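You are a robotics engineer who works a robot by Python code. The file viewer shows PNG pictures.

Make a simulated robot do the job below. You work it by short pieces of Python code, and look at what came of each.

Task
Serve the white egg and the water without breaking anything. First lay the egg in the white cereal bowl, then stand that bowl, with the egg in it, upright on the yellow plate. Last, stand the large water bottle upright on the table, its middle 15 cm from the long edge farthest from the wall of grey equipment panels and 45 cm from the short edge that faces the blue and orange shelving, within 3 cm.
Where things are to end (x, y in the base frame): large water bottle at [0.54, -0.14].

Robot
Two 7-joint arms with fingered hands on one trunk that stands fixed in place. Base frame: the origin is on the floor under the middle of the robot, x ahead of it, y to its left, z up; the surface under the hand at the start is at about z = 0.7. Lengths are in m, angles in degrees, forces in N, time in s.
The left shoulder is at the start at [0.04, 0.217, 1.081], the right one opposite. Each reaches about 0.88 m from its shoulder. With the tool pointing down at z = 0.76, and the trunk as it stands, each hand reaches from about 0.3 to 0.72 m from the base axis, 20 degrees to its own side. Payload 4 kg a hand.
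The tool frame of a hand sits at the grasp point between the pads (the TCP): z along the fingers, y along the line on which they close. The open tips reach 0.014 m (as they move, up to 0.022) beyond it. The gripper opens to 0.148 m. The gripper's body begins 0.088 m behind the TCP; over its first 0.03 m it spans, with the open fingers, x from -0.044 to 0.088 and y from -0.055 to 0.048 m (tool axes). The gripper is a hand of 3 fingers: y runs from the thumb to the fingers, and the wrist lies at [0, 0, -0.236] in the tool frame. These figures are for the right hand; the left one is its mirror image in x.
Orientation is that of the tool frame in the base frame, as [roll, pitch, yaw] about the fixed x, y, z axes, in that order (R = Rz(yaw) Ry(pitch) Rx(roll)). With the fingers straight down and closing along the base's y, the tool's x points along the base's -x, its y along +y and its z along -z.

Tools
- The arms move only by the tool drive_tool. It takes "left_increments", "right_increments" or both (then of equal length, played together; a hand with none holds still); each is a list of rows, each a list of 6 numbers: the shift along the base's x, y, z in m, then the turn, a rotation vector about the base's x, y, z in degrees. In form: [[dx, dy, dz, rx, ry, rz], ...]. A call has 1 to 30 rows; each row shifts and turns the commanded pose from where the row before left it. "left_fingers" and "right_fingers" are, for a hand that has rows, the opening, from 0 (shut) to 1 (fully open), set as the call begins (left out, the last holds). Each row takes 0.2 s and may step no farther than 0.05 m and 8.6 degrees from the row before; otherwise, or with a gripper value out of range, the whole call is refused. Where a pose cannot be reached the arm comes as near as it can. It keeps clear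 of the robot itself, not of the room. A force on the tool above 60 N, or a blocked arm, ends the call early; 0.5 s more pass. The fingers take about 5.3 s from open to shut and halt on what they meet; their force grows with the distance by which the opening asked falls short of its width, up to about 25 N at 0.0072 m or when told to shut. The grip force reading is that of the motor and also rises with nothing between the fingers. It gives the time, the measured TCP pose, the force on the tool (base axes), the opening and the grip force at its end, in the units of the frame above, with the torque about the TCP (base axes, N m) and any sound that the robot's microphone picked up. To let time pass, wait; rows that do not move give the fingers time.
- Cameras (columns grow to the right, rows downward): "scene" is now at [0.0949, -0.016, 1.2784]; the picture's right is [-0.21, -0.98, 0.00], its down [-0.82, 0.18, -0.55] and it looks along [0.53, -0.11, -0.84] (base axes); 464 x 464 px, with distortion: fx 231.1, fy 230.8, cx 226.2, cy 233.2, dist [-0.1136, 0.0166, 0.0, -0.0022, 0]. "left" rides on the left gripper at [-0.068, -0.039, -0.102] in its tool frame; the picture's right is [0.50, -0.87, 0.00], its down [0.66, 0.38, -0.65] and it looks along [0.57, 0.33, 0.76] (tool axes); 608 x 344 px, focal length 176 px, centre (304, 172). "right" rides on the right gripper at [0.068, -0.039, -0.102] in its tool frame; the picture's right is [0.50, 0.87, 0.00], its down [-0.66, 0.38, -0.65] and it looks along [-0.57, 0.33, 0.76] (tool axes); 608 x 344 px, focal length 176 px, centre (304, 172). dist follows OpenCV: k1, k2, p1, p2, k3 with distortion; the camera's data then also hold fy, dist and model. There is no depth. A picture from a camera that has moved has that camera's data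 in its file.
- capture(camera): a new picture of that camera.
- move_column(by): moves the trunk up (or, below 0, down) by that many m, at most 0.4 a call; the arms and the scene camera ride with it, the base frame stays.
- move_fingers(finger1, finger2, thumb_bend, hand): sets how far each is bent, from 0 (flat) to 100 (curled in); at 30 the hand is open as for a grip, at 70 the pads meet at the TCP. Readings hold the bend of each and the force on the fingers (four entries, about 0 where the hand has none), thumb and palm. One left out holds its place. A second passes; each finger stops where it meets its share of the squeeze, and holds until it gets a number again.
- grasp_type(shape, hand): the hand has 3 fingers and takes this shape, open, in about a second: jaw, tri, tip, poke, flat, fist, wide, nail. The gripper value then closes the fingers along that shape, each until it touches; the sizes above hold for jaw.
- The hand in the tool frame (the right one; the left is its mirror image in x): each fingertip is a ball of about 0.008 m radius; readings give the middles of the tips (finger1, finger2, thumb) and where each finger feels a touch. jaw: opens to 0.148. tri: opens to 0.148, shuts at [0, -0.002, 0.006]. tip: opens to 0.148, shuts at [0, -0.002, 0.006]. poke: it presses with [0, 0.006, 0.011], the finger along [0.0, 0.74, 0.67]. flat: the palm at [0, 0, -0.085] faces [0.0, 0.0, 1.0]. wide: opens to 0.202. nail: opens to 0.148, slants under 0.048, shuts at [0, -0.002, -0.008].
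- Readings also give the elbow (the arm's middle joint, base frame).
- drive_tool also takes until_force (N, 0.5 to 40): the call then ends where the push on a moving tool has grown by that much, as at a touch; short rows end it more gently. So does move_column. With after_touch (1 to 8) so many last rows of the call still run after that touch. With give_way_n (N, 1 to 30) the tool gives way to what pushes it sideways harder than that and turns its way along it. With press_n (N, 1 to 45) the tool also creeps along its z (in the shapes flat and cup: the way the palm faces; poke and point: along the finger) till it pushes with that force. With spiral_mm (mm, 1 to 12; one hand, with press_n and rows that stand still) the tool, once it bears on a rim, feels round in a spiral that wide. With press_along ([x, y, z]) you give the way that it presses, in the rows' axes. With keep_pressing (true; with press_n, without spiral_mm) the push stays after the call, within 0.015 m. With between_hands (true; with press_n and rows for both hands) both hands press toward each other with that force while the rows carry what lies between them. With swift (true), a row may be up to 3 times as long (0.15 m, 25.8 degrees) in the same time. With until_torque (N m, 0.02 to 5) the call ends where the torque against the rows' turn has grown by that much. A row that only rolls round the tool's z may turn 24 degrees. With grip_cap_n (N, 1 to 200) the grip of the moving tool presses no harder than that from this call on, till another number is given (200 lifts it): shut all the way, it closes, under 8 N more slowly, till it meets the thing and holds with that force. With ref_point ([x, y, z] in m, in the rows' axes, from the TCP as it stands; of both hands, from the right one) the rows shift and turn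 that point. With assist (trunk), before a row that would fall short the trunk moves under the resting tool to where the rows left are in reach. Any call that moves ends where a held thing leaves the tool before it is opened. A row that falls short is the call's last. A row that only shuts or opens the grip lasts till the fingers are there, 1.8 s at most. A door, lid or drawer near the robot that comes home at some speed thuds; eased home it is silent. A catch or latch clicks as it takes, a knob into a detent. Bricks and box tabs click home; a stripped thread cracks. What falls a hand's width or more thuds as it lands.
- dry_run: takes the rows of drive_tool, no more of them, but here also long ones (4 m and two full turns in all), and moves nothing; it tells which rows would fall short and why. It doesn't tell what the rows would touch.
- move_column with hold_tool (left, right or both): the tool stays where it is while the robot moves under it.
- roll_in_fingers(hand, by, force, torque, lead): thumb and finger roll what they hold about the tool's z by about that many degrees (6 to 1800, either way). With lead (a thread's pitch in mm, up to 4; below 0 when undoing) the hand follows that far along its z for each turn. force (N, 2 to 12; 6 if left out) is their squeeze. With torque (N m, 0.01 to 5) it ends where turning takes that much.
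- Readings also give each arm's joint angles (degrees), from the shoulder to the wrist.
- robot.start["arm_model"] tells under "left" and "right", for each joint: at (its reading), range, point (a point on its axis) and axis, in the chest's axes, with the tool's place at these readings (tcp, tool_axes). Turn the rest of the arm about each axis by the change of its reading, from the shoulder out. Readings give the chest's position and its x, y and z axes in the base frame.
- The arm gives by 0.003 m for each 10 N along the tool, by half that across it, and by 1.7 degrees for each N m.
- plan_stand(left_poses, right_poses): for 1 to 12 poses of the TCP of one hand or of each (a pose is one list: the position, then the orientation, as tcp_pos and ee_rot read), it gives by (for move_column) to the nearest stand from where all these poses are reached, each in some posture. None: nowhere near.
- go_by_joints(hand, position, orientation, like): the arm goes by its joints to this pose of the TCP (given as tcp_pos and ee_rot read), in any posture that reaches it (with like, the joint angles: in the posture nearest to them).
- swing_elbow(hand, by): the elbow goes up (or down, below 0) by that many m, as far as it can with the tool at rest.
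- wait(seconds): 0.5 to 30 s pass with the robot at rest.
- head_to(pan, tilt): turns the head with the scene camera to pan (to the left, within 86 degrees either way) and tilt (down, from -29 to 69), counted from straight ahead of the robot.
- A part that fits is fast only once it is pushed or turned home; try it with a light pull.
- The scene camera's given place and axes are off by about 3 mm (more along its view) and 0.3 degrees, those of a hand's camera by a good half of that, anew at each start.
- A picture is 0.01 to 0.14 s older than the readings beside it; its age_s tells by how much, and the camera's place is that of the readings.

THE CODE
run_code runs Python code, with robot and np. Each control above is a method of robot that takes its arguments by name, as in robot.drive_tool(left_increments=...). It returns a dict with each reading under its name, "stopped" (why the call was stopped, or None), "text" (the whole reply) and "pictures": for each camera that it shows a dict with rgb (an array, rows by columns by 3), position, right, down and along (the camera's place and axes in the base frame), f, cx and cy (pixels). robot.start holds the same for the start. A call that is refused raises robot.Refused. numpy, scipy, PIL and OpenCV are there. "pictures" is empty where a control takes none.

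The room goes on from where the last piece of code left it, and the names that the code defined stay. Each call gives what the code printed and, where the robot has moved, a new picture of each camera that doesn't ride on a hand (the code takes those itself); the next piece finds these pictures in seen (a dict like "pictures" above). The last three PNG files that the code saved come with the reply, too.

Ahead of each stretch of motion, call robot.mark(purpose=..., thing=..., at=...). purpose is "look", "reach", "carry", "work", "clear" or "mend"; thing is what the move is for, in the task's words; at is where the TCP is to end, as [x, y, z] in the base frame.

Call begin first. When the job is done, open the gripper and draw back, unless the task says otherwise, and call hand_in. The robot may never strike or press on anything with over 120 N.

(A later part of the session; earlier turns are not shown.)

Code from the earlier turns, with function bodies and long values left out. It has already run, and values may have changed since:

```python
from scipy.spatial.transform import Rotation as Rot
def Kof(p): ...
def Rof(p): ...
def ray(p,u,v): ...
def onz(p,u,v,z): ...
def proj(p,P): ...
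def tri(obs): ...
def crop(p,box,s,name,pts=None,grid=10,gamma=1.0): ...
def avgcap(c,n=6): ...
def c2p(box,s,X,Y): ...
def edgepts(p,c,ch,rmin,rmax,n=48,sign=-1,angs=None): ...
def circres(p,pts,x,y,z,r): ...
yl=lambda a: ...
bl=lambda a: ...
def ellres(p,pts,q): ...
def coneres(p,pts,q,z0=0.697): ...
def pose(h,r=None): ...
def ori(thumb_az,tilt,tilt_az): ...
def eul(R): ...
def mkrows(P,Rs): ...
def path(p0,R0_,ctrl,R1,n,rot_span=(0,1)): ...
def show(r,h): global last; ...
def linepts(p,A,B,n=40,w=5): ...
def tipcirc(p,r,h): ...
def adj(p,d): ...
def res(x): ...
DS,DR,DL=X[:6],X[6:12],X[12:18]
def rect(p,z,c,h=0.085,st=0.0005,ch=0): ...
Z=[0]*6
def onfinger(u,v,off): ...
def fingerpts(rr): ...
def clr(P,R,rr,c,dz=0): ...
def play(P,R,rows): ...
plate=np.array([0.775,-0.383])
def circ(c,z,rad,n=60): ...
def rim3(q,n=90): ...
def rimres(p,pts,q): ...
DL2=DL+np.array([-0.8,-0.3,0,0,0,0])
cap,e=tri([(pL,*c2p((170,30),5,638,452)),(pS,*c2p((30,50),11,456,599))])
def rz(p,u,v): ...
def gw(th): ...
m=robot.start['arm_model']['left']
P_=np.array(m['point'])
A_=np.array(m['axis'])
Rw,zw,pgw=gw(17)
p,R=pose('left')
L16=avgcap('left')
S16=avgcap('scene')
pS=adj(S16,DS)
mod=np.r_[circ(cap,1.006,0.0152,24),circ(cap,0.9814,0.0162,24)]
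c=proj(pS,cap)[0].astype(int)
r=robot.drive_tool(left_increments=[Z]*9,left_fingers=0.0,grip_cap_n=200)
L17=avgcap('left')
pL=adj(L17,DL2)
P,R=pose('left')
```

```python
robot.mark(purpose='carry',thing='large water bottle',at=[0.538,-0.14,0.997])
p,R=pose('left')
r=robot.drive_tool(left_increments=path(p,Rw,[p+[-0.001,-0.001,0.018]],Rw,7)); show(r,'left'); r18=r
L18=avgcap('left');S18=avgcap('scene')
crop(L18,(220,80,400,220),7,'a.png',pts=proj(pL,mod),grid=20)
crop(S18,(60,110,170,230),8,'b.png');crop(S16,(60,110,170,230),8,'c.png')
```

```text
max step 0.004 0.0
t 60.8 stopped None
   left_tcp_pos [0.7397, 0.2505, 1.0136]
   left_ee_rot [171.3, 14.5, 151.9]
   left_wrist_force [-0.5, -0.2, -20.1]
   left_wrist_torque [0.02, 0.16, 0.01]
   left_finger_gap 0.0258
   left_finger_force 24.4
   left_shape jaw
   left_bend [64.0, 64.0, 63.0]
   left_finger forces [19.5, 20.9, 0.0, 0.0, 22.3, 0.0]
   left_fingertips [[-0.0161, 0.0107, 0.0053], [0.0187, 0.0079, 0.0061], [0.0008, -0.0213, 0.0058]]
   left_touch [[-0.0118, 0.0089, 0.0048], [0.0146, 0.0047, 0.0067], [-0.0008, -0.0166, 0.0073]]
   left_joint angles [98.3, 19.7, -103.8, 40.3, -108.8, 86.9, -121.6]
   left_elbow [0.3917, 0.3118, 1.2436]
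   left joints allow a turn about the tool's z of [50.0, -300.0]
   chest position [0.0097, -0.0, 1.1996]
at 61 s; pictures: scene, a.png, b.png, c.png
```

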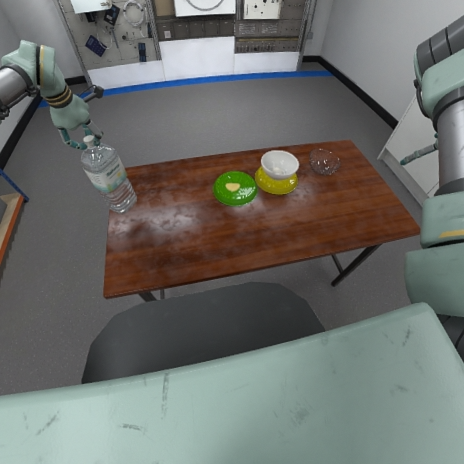

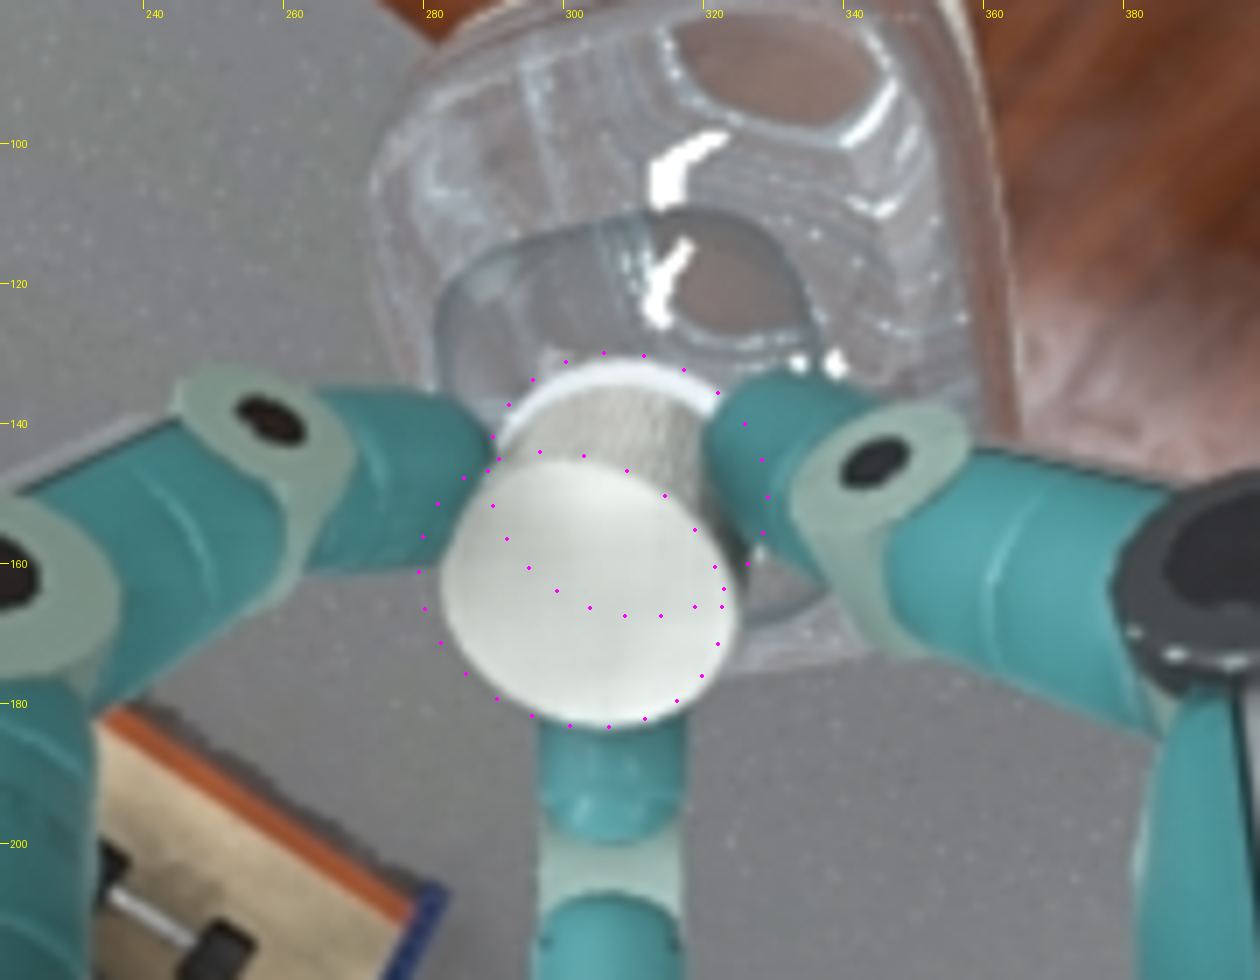

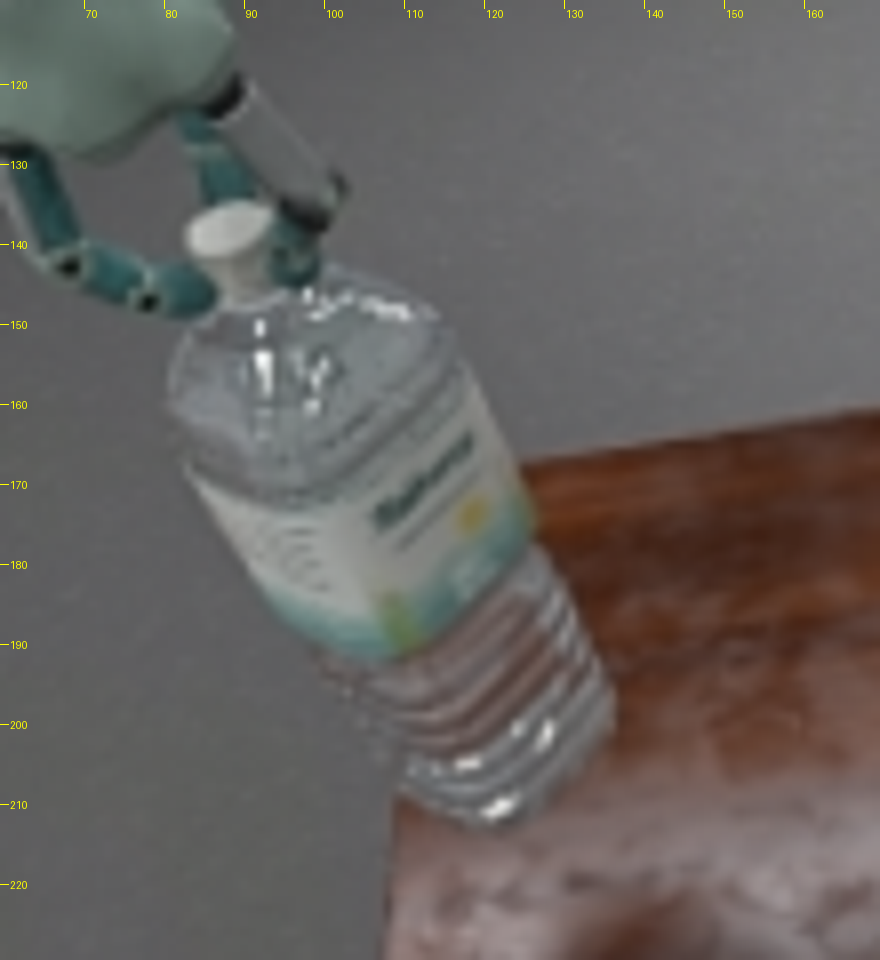

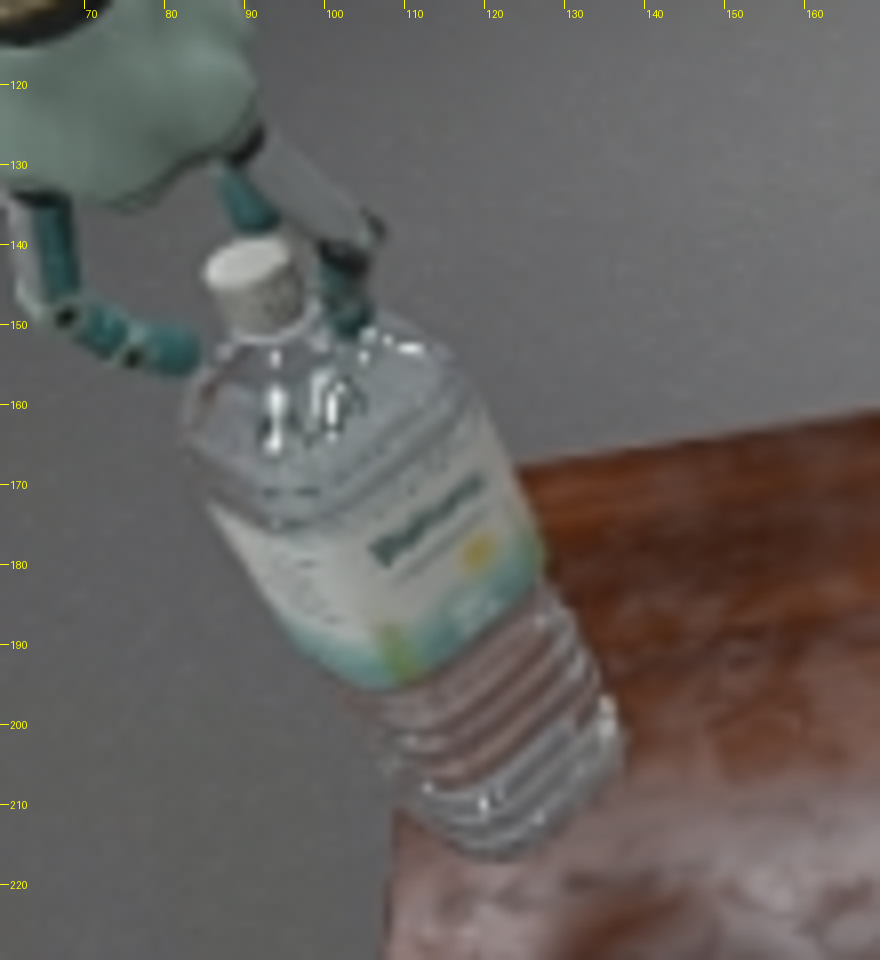

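```python
p,R=pose('left');Rw2=ori(-117,15,3)
tgt=np.array([0.538,-0.14,p[2]])
rows=path(p,Rw,[(p+tgt)/2+[-0.02,0.01,0.012],tgt],Rw2,24)
t=robot.dry_run(left_increments=rows)['text'];print(t)
if 'every row' in t:
    r=robot.drive_tool(left_increments=rows); show(r,'left'); r19=r
    L19=avgcap('left');S19=avgcap('scene')
    crop(L19,(220,60,400,220),6,'a.png',pts=proj(pL,mod),grid=20)
    pS=adj(S19,DS)
    crop(S19,(190,130,320,280),7,'b.png',pts=proj(pS,[[0.54,-0.14,z] for z in (0.703,0.72,1.022)]))
```

```text
max step 0.0287 0.13
every row is in reach
left fingertips at the last pose, as now bent (base frame): [[0.559, -0.139, 1.015], [0.527, -0.126, 1.005], [0.531, -0.16, 1.006]]
t 66.7 stopped None
   left_tcp_pos [0.5399, -0.1408, 1.014]
   left_ee_rot [172.3, 13.0, 152.1]
   left_wrist_force [-0.7, -0.2, -19.1]
   left_wrist_torque [-0.02, 0.1, -0.03]
   left_finger_gap 0.026
   left_finger_force 25.4
   left_shape jaw
   left_bend [64.0, 64.0, 63.0]
   left_finger forces [19.9, 20.8, 0.1, 0.0, 21.6, 0.0]
   left_fingertips [[-0.0161, 0.0107, 0.0053], [0.0187, 0.0079, 0.0061], [0.0008, -0.0213, 0.0058]]
   left_touch [[-0.0119, 0.0079, 0.0039], [0.0147, 0.0049, 0.0067], [0.0003, -0.0175, 0.0064]]
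   left_joint angles [101.8, -9.7, -99.1, 71.2, -120.6, 97.8, -65.6]
   left_elbow [0.3903, 0.1242, 1.2708]
   left joints allow a turn about the tool's z of [110.0, -260.0]
   chest position [0.0092, -0.0035, 1.2013]
at 67 s; pictures: scene, a.png, b.png
```

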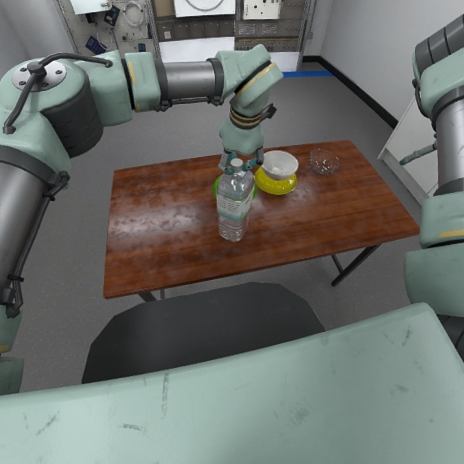

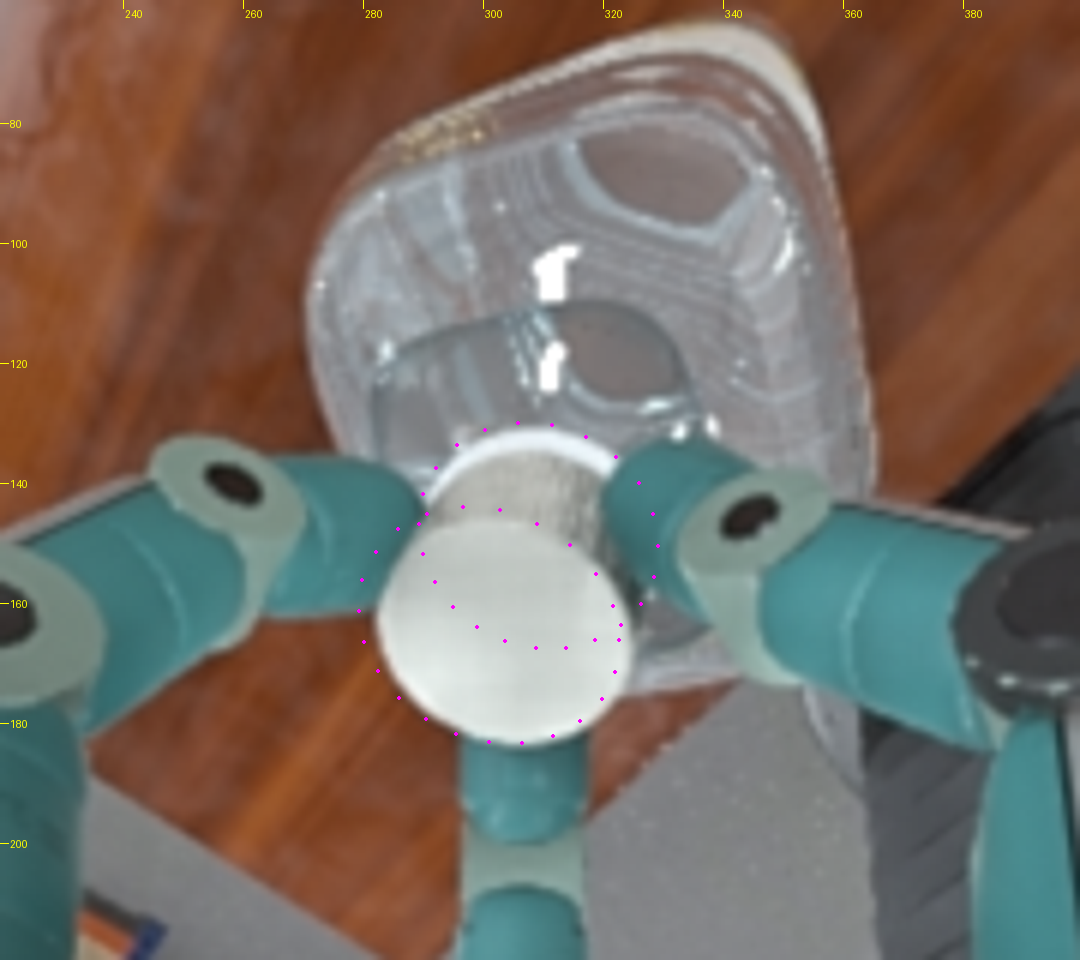

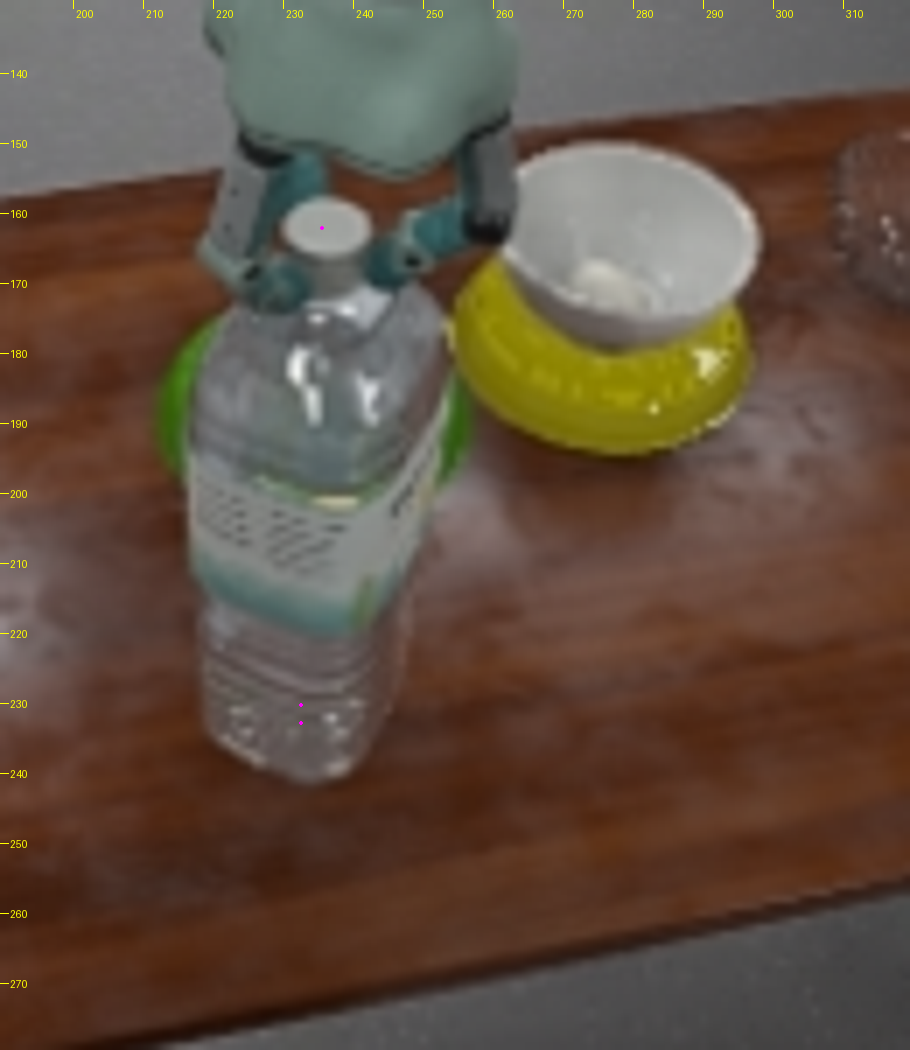

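```python
rows=[[-0.001,0.0003,-0.003,0,0,0]]*3+[[0,0,-0.0015,0,0,0]]*10
r=robot.drive_tool(left_increments=rows,until_force=18); show(r,'left')
```

```text
t 70.2 stopped stopped in row 13 (left hand): the force on the tool changed by as much as was asked; the commanded pose now lies on the row's line, as far along as the tool got
   left_tcp_pos [0.5343, -0.141, 0.9984]
   left_ee_rot [172.3, 12.9, 152.2]
   left_wrist_force [1.6, 0.1, -11.3]
   left_wrist_torque [0.0, 0.08, 0.04]
   left_finger_gap 0.0266
   left_finger_force 25.5
   left_shape jaw
   left_bend [64.0, 64.0, 63.0]
   left_finger forces [21.8, 22.5, 0.0, 0.0, 22.7, 0.0]
   left_fingertips [[-0.0161, 0.0107, 0.0053], [0.0175, 0.0093, 0.0049], [0.0008, -0.0213, 0.0058]]
   left_touch [[-0.0127, 0.0074, 0.0047], [0.0146, 0.0059, 0.007], [0.0004, -0.0162, 0.0056]]
   left_joint angles [100.5, -9.4, -99.9, 72.7, -121.4, 96.6, -63.6]
   left_elbow [0.3898, 0.1288, 1.2604]
   left joints allow a turn about the tool's z of [110.0, -260.0]
   chest position [0.0088, -0.0035, 1.2013]
   stopped in row 13 (left hand) the force on the tool changed by as much as was asked; the commanded pose now lies on the row's line, as far along as the tool got
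at 70 s; pictures: scene
```

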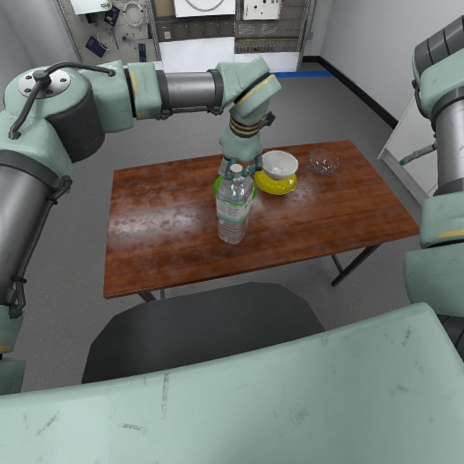

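```python
r=robot.drive_tool(left_increments=[[0.001,0,-0.0015,0,0,0]]*2); show(r,'left')
if r['left_wrist_force'][2]>-7:
    pend=np.array([0.48,0.05,1.10])
    robot.mark(purpose='clear',thing='large water bottle',at=pend.tolist())
    r=robot.drive_tool(left_increments=[Z]*3,left_fingers=0.42); show(r,'left')
    L20=avgcap('left');S20=avgcap('scene')
    crop(L20,(220,60,400,220),6,'a.png',pts=proj(adj(L20,DL2),circ([0.54,-0.14],1.006,0.0152,24)),grid=20)
```

```text
t 71.0 stopped None
   left_tcp_pos [0.5364, -0.1414, 0.9969]
   left_ee_rot [172.3, 13.1, 152.2]
   left_wrist_force [1.4, -0.4, -8.0]
   left_wrist_torque [0.03, 0.1, 0.02]
   left_finger_gap 0.0266
   left_finger_force 24.4
   left_shape jaw
   left_bend [64.0, 64.0, 63.0]
   left_finger forces [22.4, 22.9, 0.0, 0.1, 22.9, 0.1]
   left_fingertips [[-0.0161, 0.0107, 0.0053], [0.0175, 0.0093, 0.0049], [0.0008, -0.0213, 0.0058]]
   left_touch [[-0.0128, 0.0089, 0.0036], [0.0151, 0.0059, 0.0067], [0.0003, -0.0161, 0.0051]]
   left_joint angles [100.3, -9.6, -100.0, 72.0, -121.5, 96.4, -63.9]
   left_elbow [0.3901, 0.1253, 1.2633]
   left joints allow a turn about the tool's z of [110.0, -260.0]
   chest position [0.0072, -0.0032, 1.2009]
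at 71 s; pictures: scene
```

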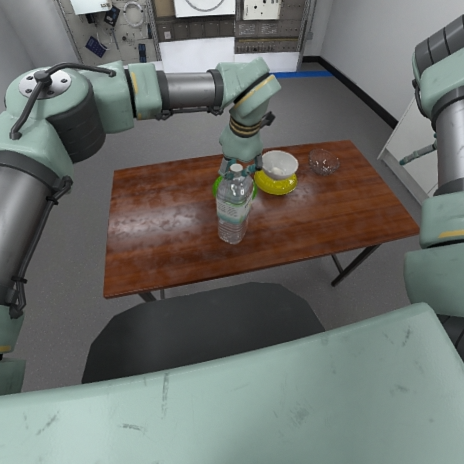

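```python
pend=np.array([0.48,0.05,1.10])
robot.mark(purpose='clear',thing='large water bottle',at=pend.tolist())
r=robot.drive_tool(left_increments=[Z]*3,left_fingers=0.42); show(r,'left')
L20=avgcap('left');S20=avgcap('scene')
crop(L20,(220,60,400,220),6,'a.png',pts=proj(adj(L20,DL2),circ([0.54,-0.14],1.006,0.0152,24)),grid=20)
```

```text
t 74.7 stopped None
   left_tcp_pos [0.5351, -0.1401, 0.998]
   left_ee_rot [172.2, 12.9, 152.1]
   left_wrist_force [-0.3, 0.0, 0.6]
   left_mean force [0.41, 0.0, -2.96]
   left_wrist_torque [0.0, -0.01, -0.02]
   left_finger_gap 0.0625
   left_finger_force 0.0
   left_shape jaw
   left_bend [53.0, 53.0, 53.0]
   left_finger forces [0.0, 0.0, 0.0, 0.1, 0.0, 0.0]
   left_fingertips [[-0.0338, 0.0198, 0.0061], [0.034, 0.0193, 0.0062], [-0.0004, -0.0393, 0.0064]]
   left_joint angles [100.4, -9.7, -100.1, 71.7, -121.1, 96.5, -64.3]
   left_elbow [0.3905, 0.1258, 1.2588]
   left joints allow a turn about the tool's z of [110.0, -260.0]
   chest position [0.0054, -0.003, 1.1997]
at 75 s; pictures: scene, a.png
```

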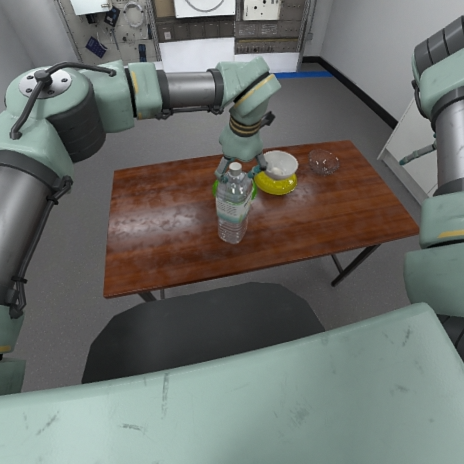

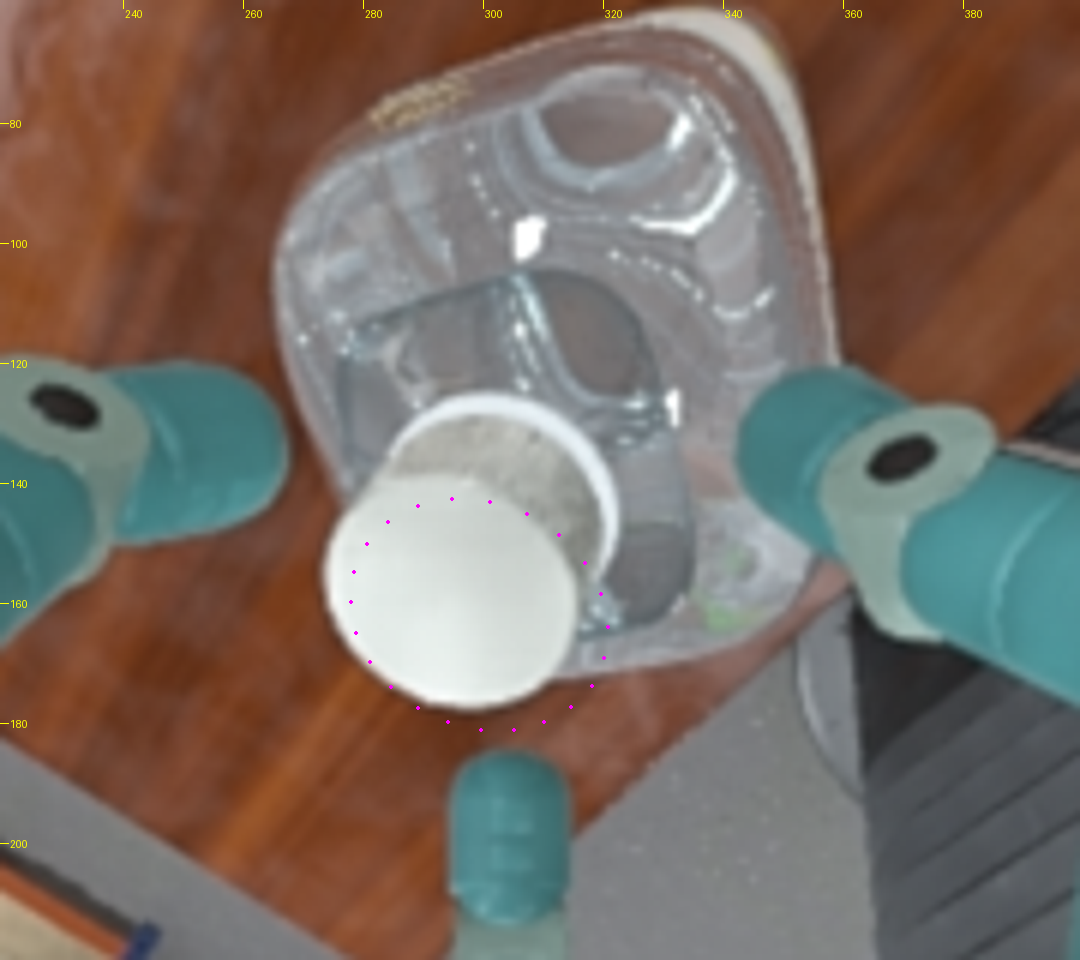

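```python
p,R=pose('left'); pend=np.array([0.48,0.10,1.11])
robot.mark(purpose='clear',thing='large water bottle',at=pend.tolist())
r=robot.drive_tool(left_increments=path(p,Rw2,[p+[0,0,0.12],p+[-0.02,0.06,0.12],pend],Rw2,13),left_fingers=1.0); show(r,'left')
S21=avgcap('scene');pS=adj(S21,DS)
crop(S21,(195,135,350,255),9,'a.png',pts=np.r_[proj(pS,[[0.54,-0.14,0.703],[0.54,-0.14,1.006]]),proj(pS,circ(plate,0.794,0.0752,30)),proj(pS,circ(plate,0.703,0.092,30))])
crop(S21,(90,125,440,310),4,'b.png',grid=20)
```

```text
max step 0.0385 0.0
t 77.6 stopped None
   left_tcp_pos [0.4817, 0.1008, 1.1081]
   left_ee_rot [172.3, 12.9, 152.1]
   left_wrist_force [0.0, 0.0, 0.2]
   left_wrist_torque [0.01, 0.0, 0.0]
   left_finger_gap 0.1477
   left_finger_force 0.2
   left_shape jaw
   left_bend [30.0, 30.0, 30.0]
   left_finger forces [0.1, 0.0, 0.0, 0.1, 0.0, 0.0]
   left_fingertips [[-0.0709, 0.0408, 0.006], [0.0703, 0.0408, 0.0071], [0.0001, -0.0819, 0.0057]]
   left_joint angles [115.0, 29.2, -96.8, 112.0, -115.5, 103.5, -67.5]
   left_elbow [0.3426, 0.367, 1.3388]
   left joints allow a turn about the tool's z of [110.0, -270.0]
   chest position [0.0052, -0.0013, 1.2013]
at 78 s; pictures: scene, a.png, b.png
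```

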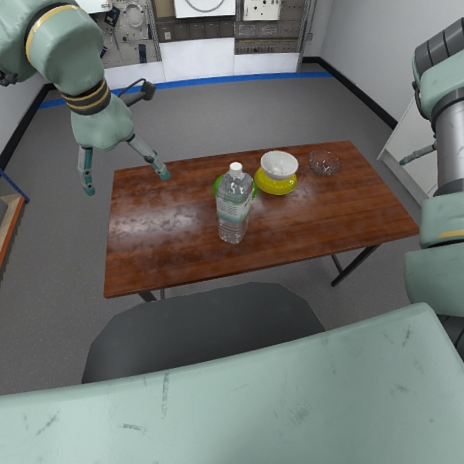

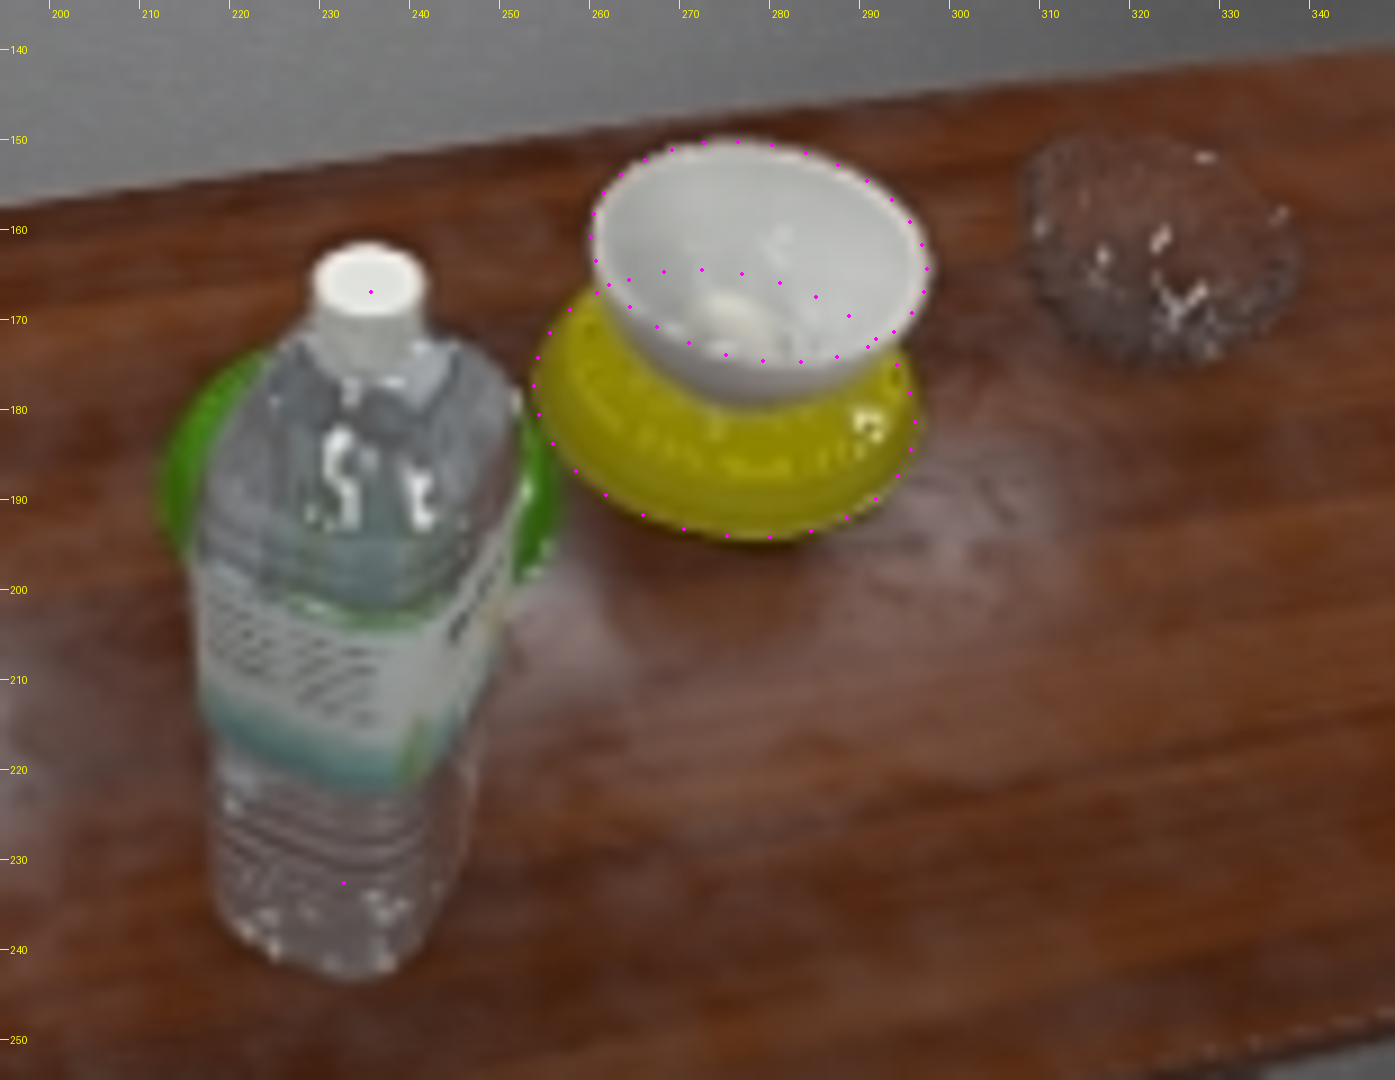

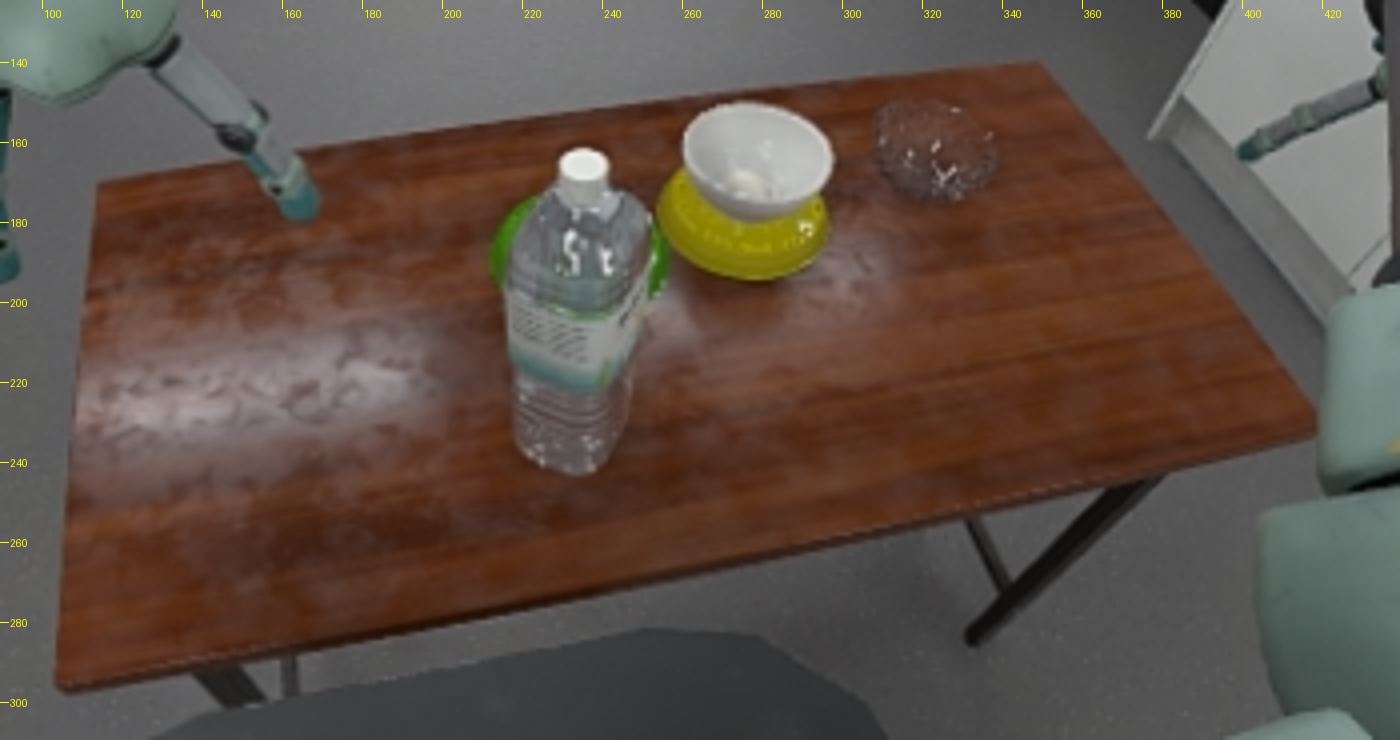

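```python
b=onz(pS,*c2p((195,135),9,369,280),1.006); c=onz(pS,*c2p((90,125),4,55,686),0.703)
print(b,c,'from near edge',b[0]-c[0],'from left edge',c[1]-b[1], onz(adj(L20,DL2),*c2p((220,60),6,451,591),1.006))
```

```text
[ 0.5451 -0.1405  1.006 ] [0.3917 0.3116 0.703 ] from near edge 0.15340541953323567 from left edge 0.4521898264763806 [ 0.5445 -0.1415  1.006 ]
at 78 s; pictures: none, as the robot has not moved
```

Request:
hand_in()

```text
Handed in.
```

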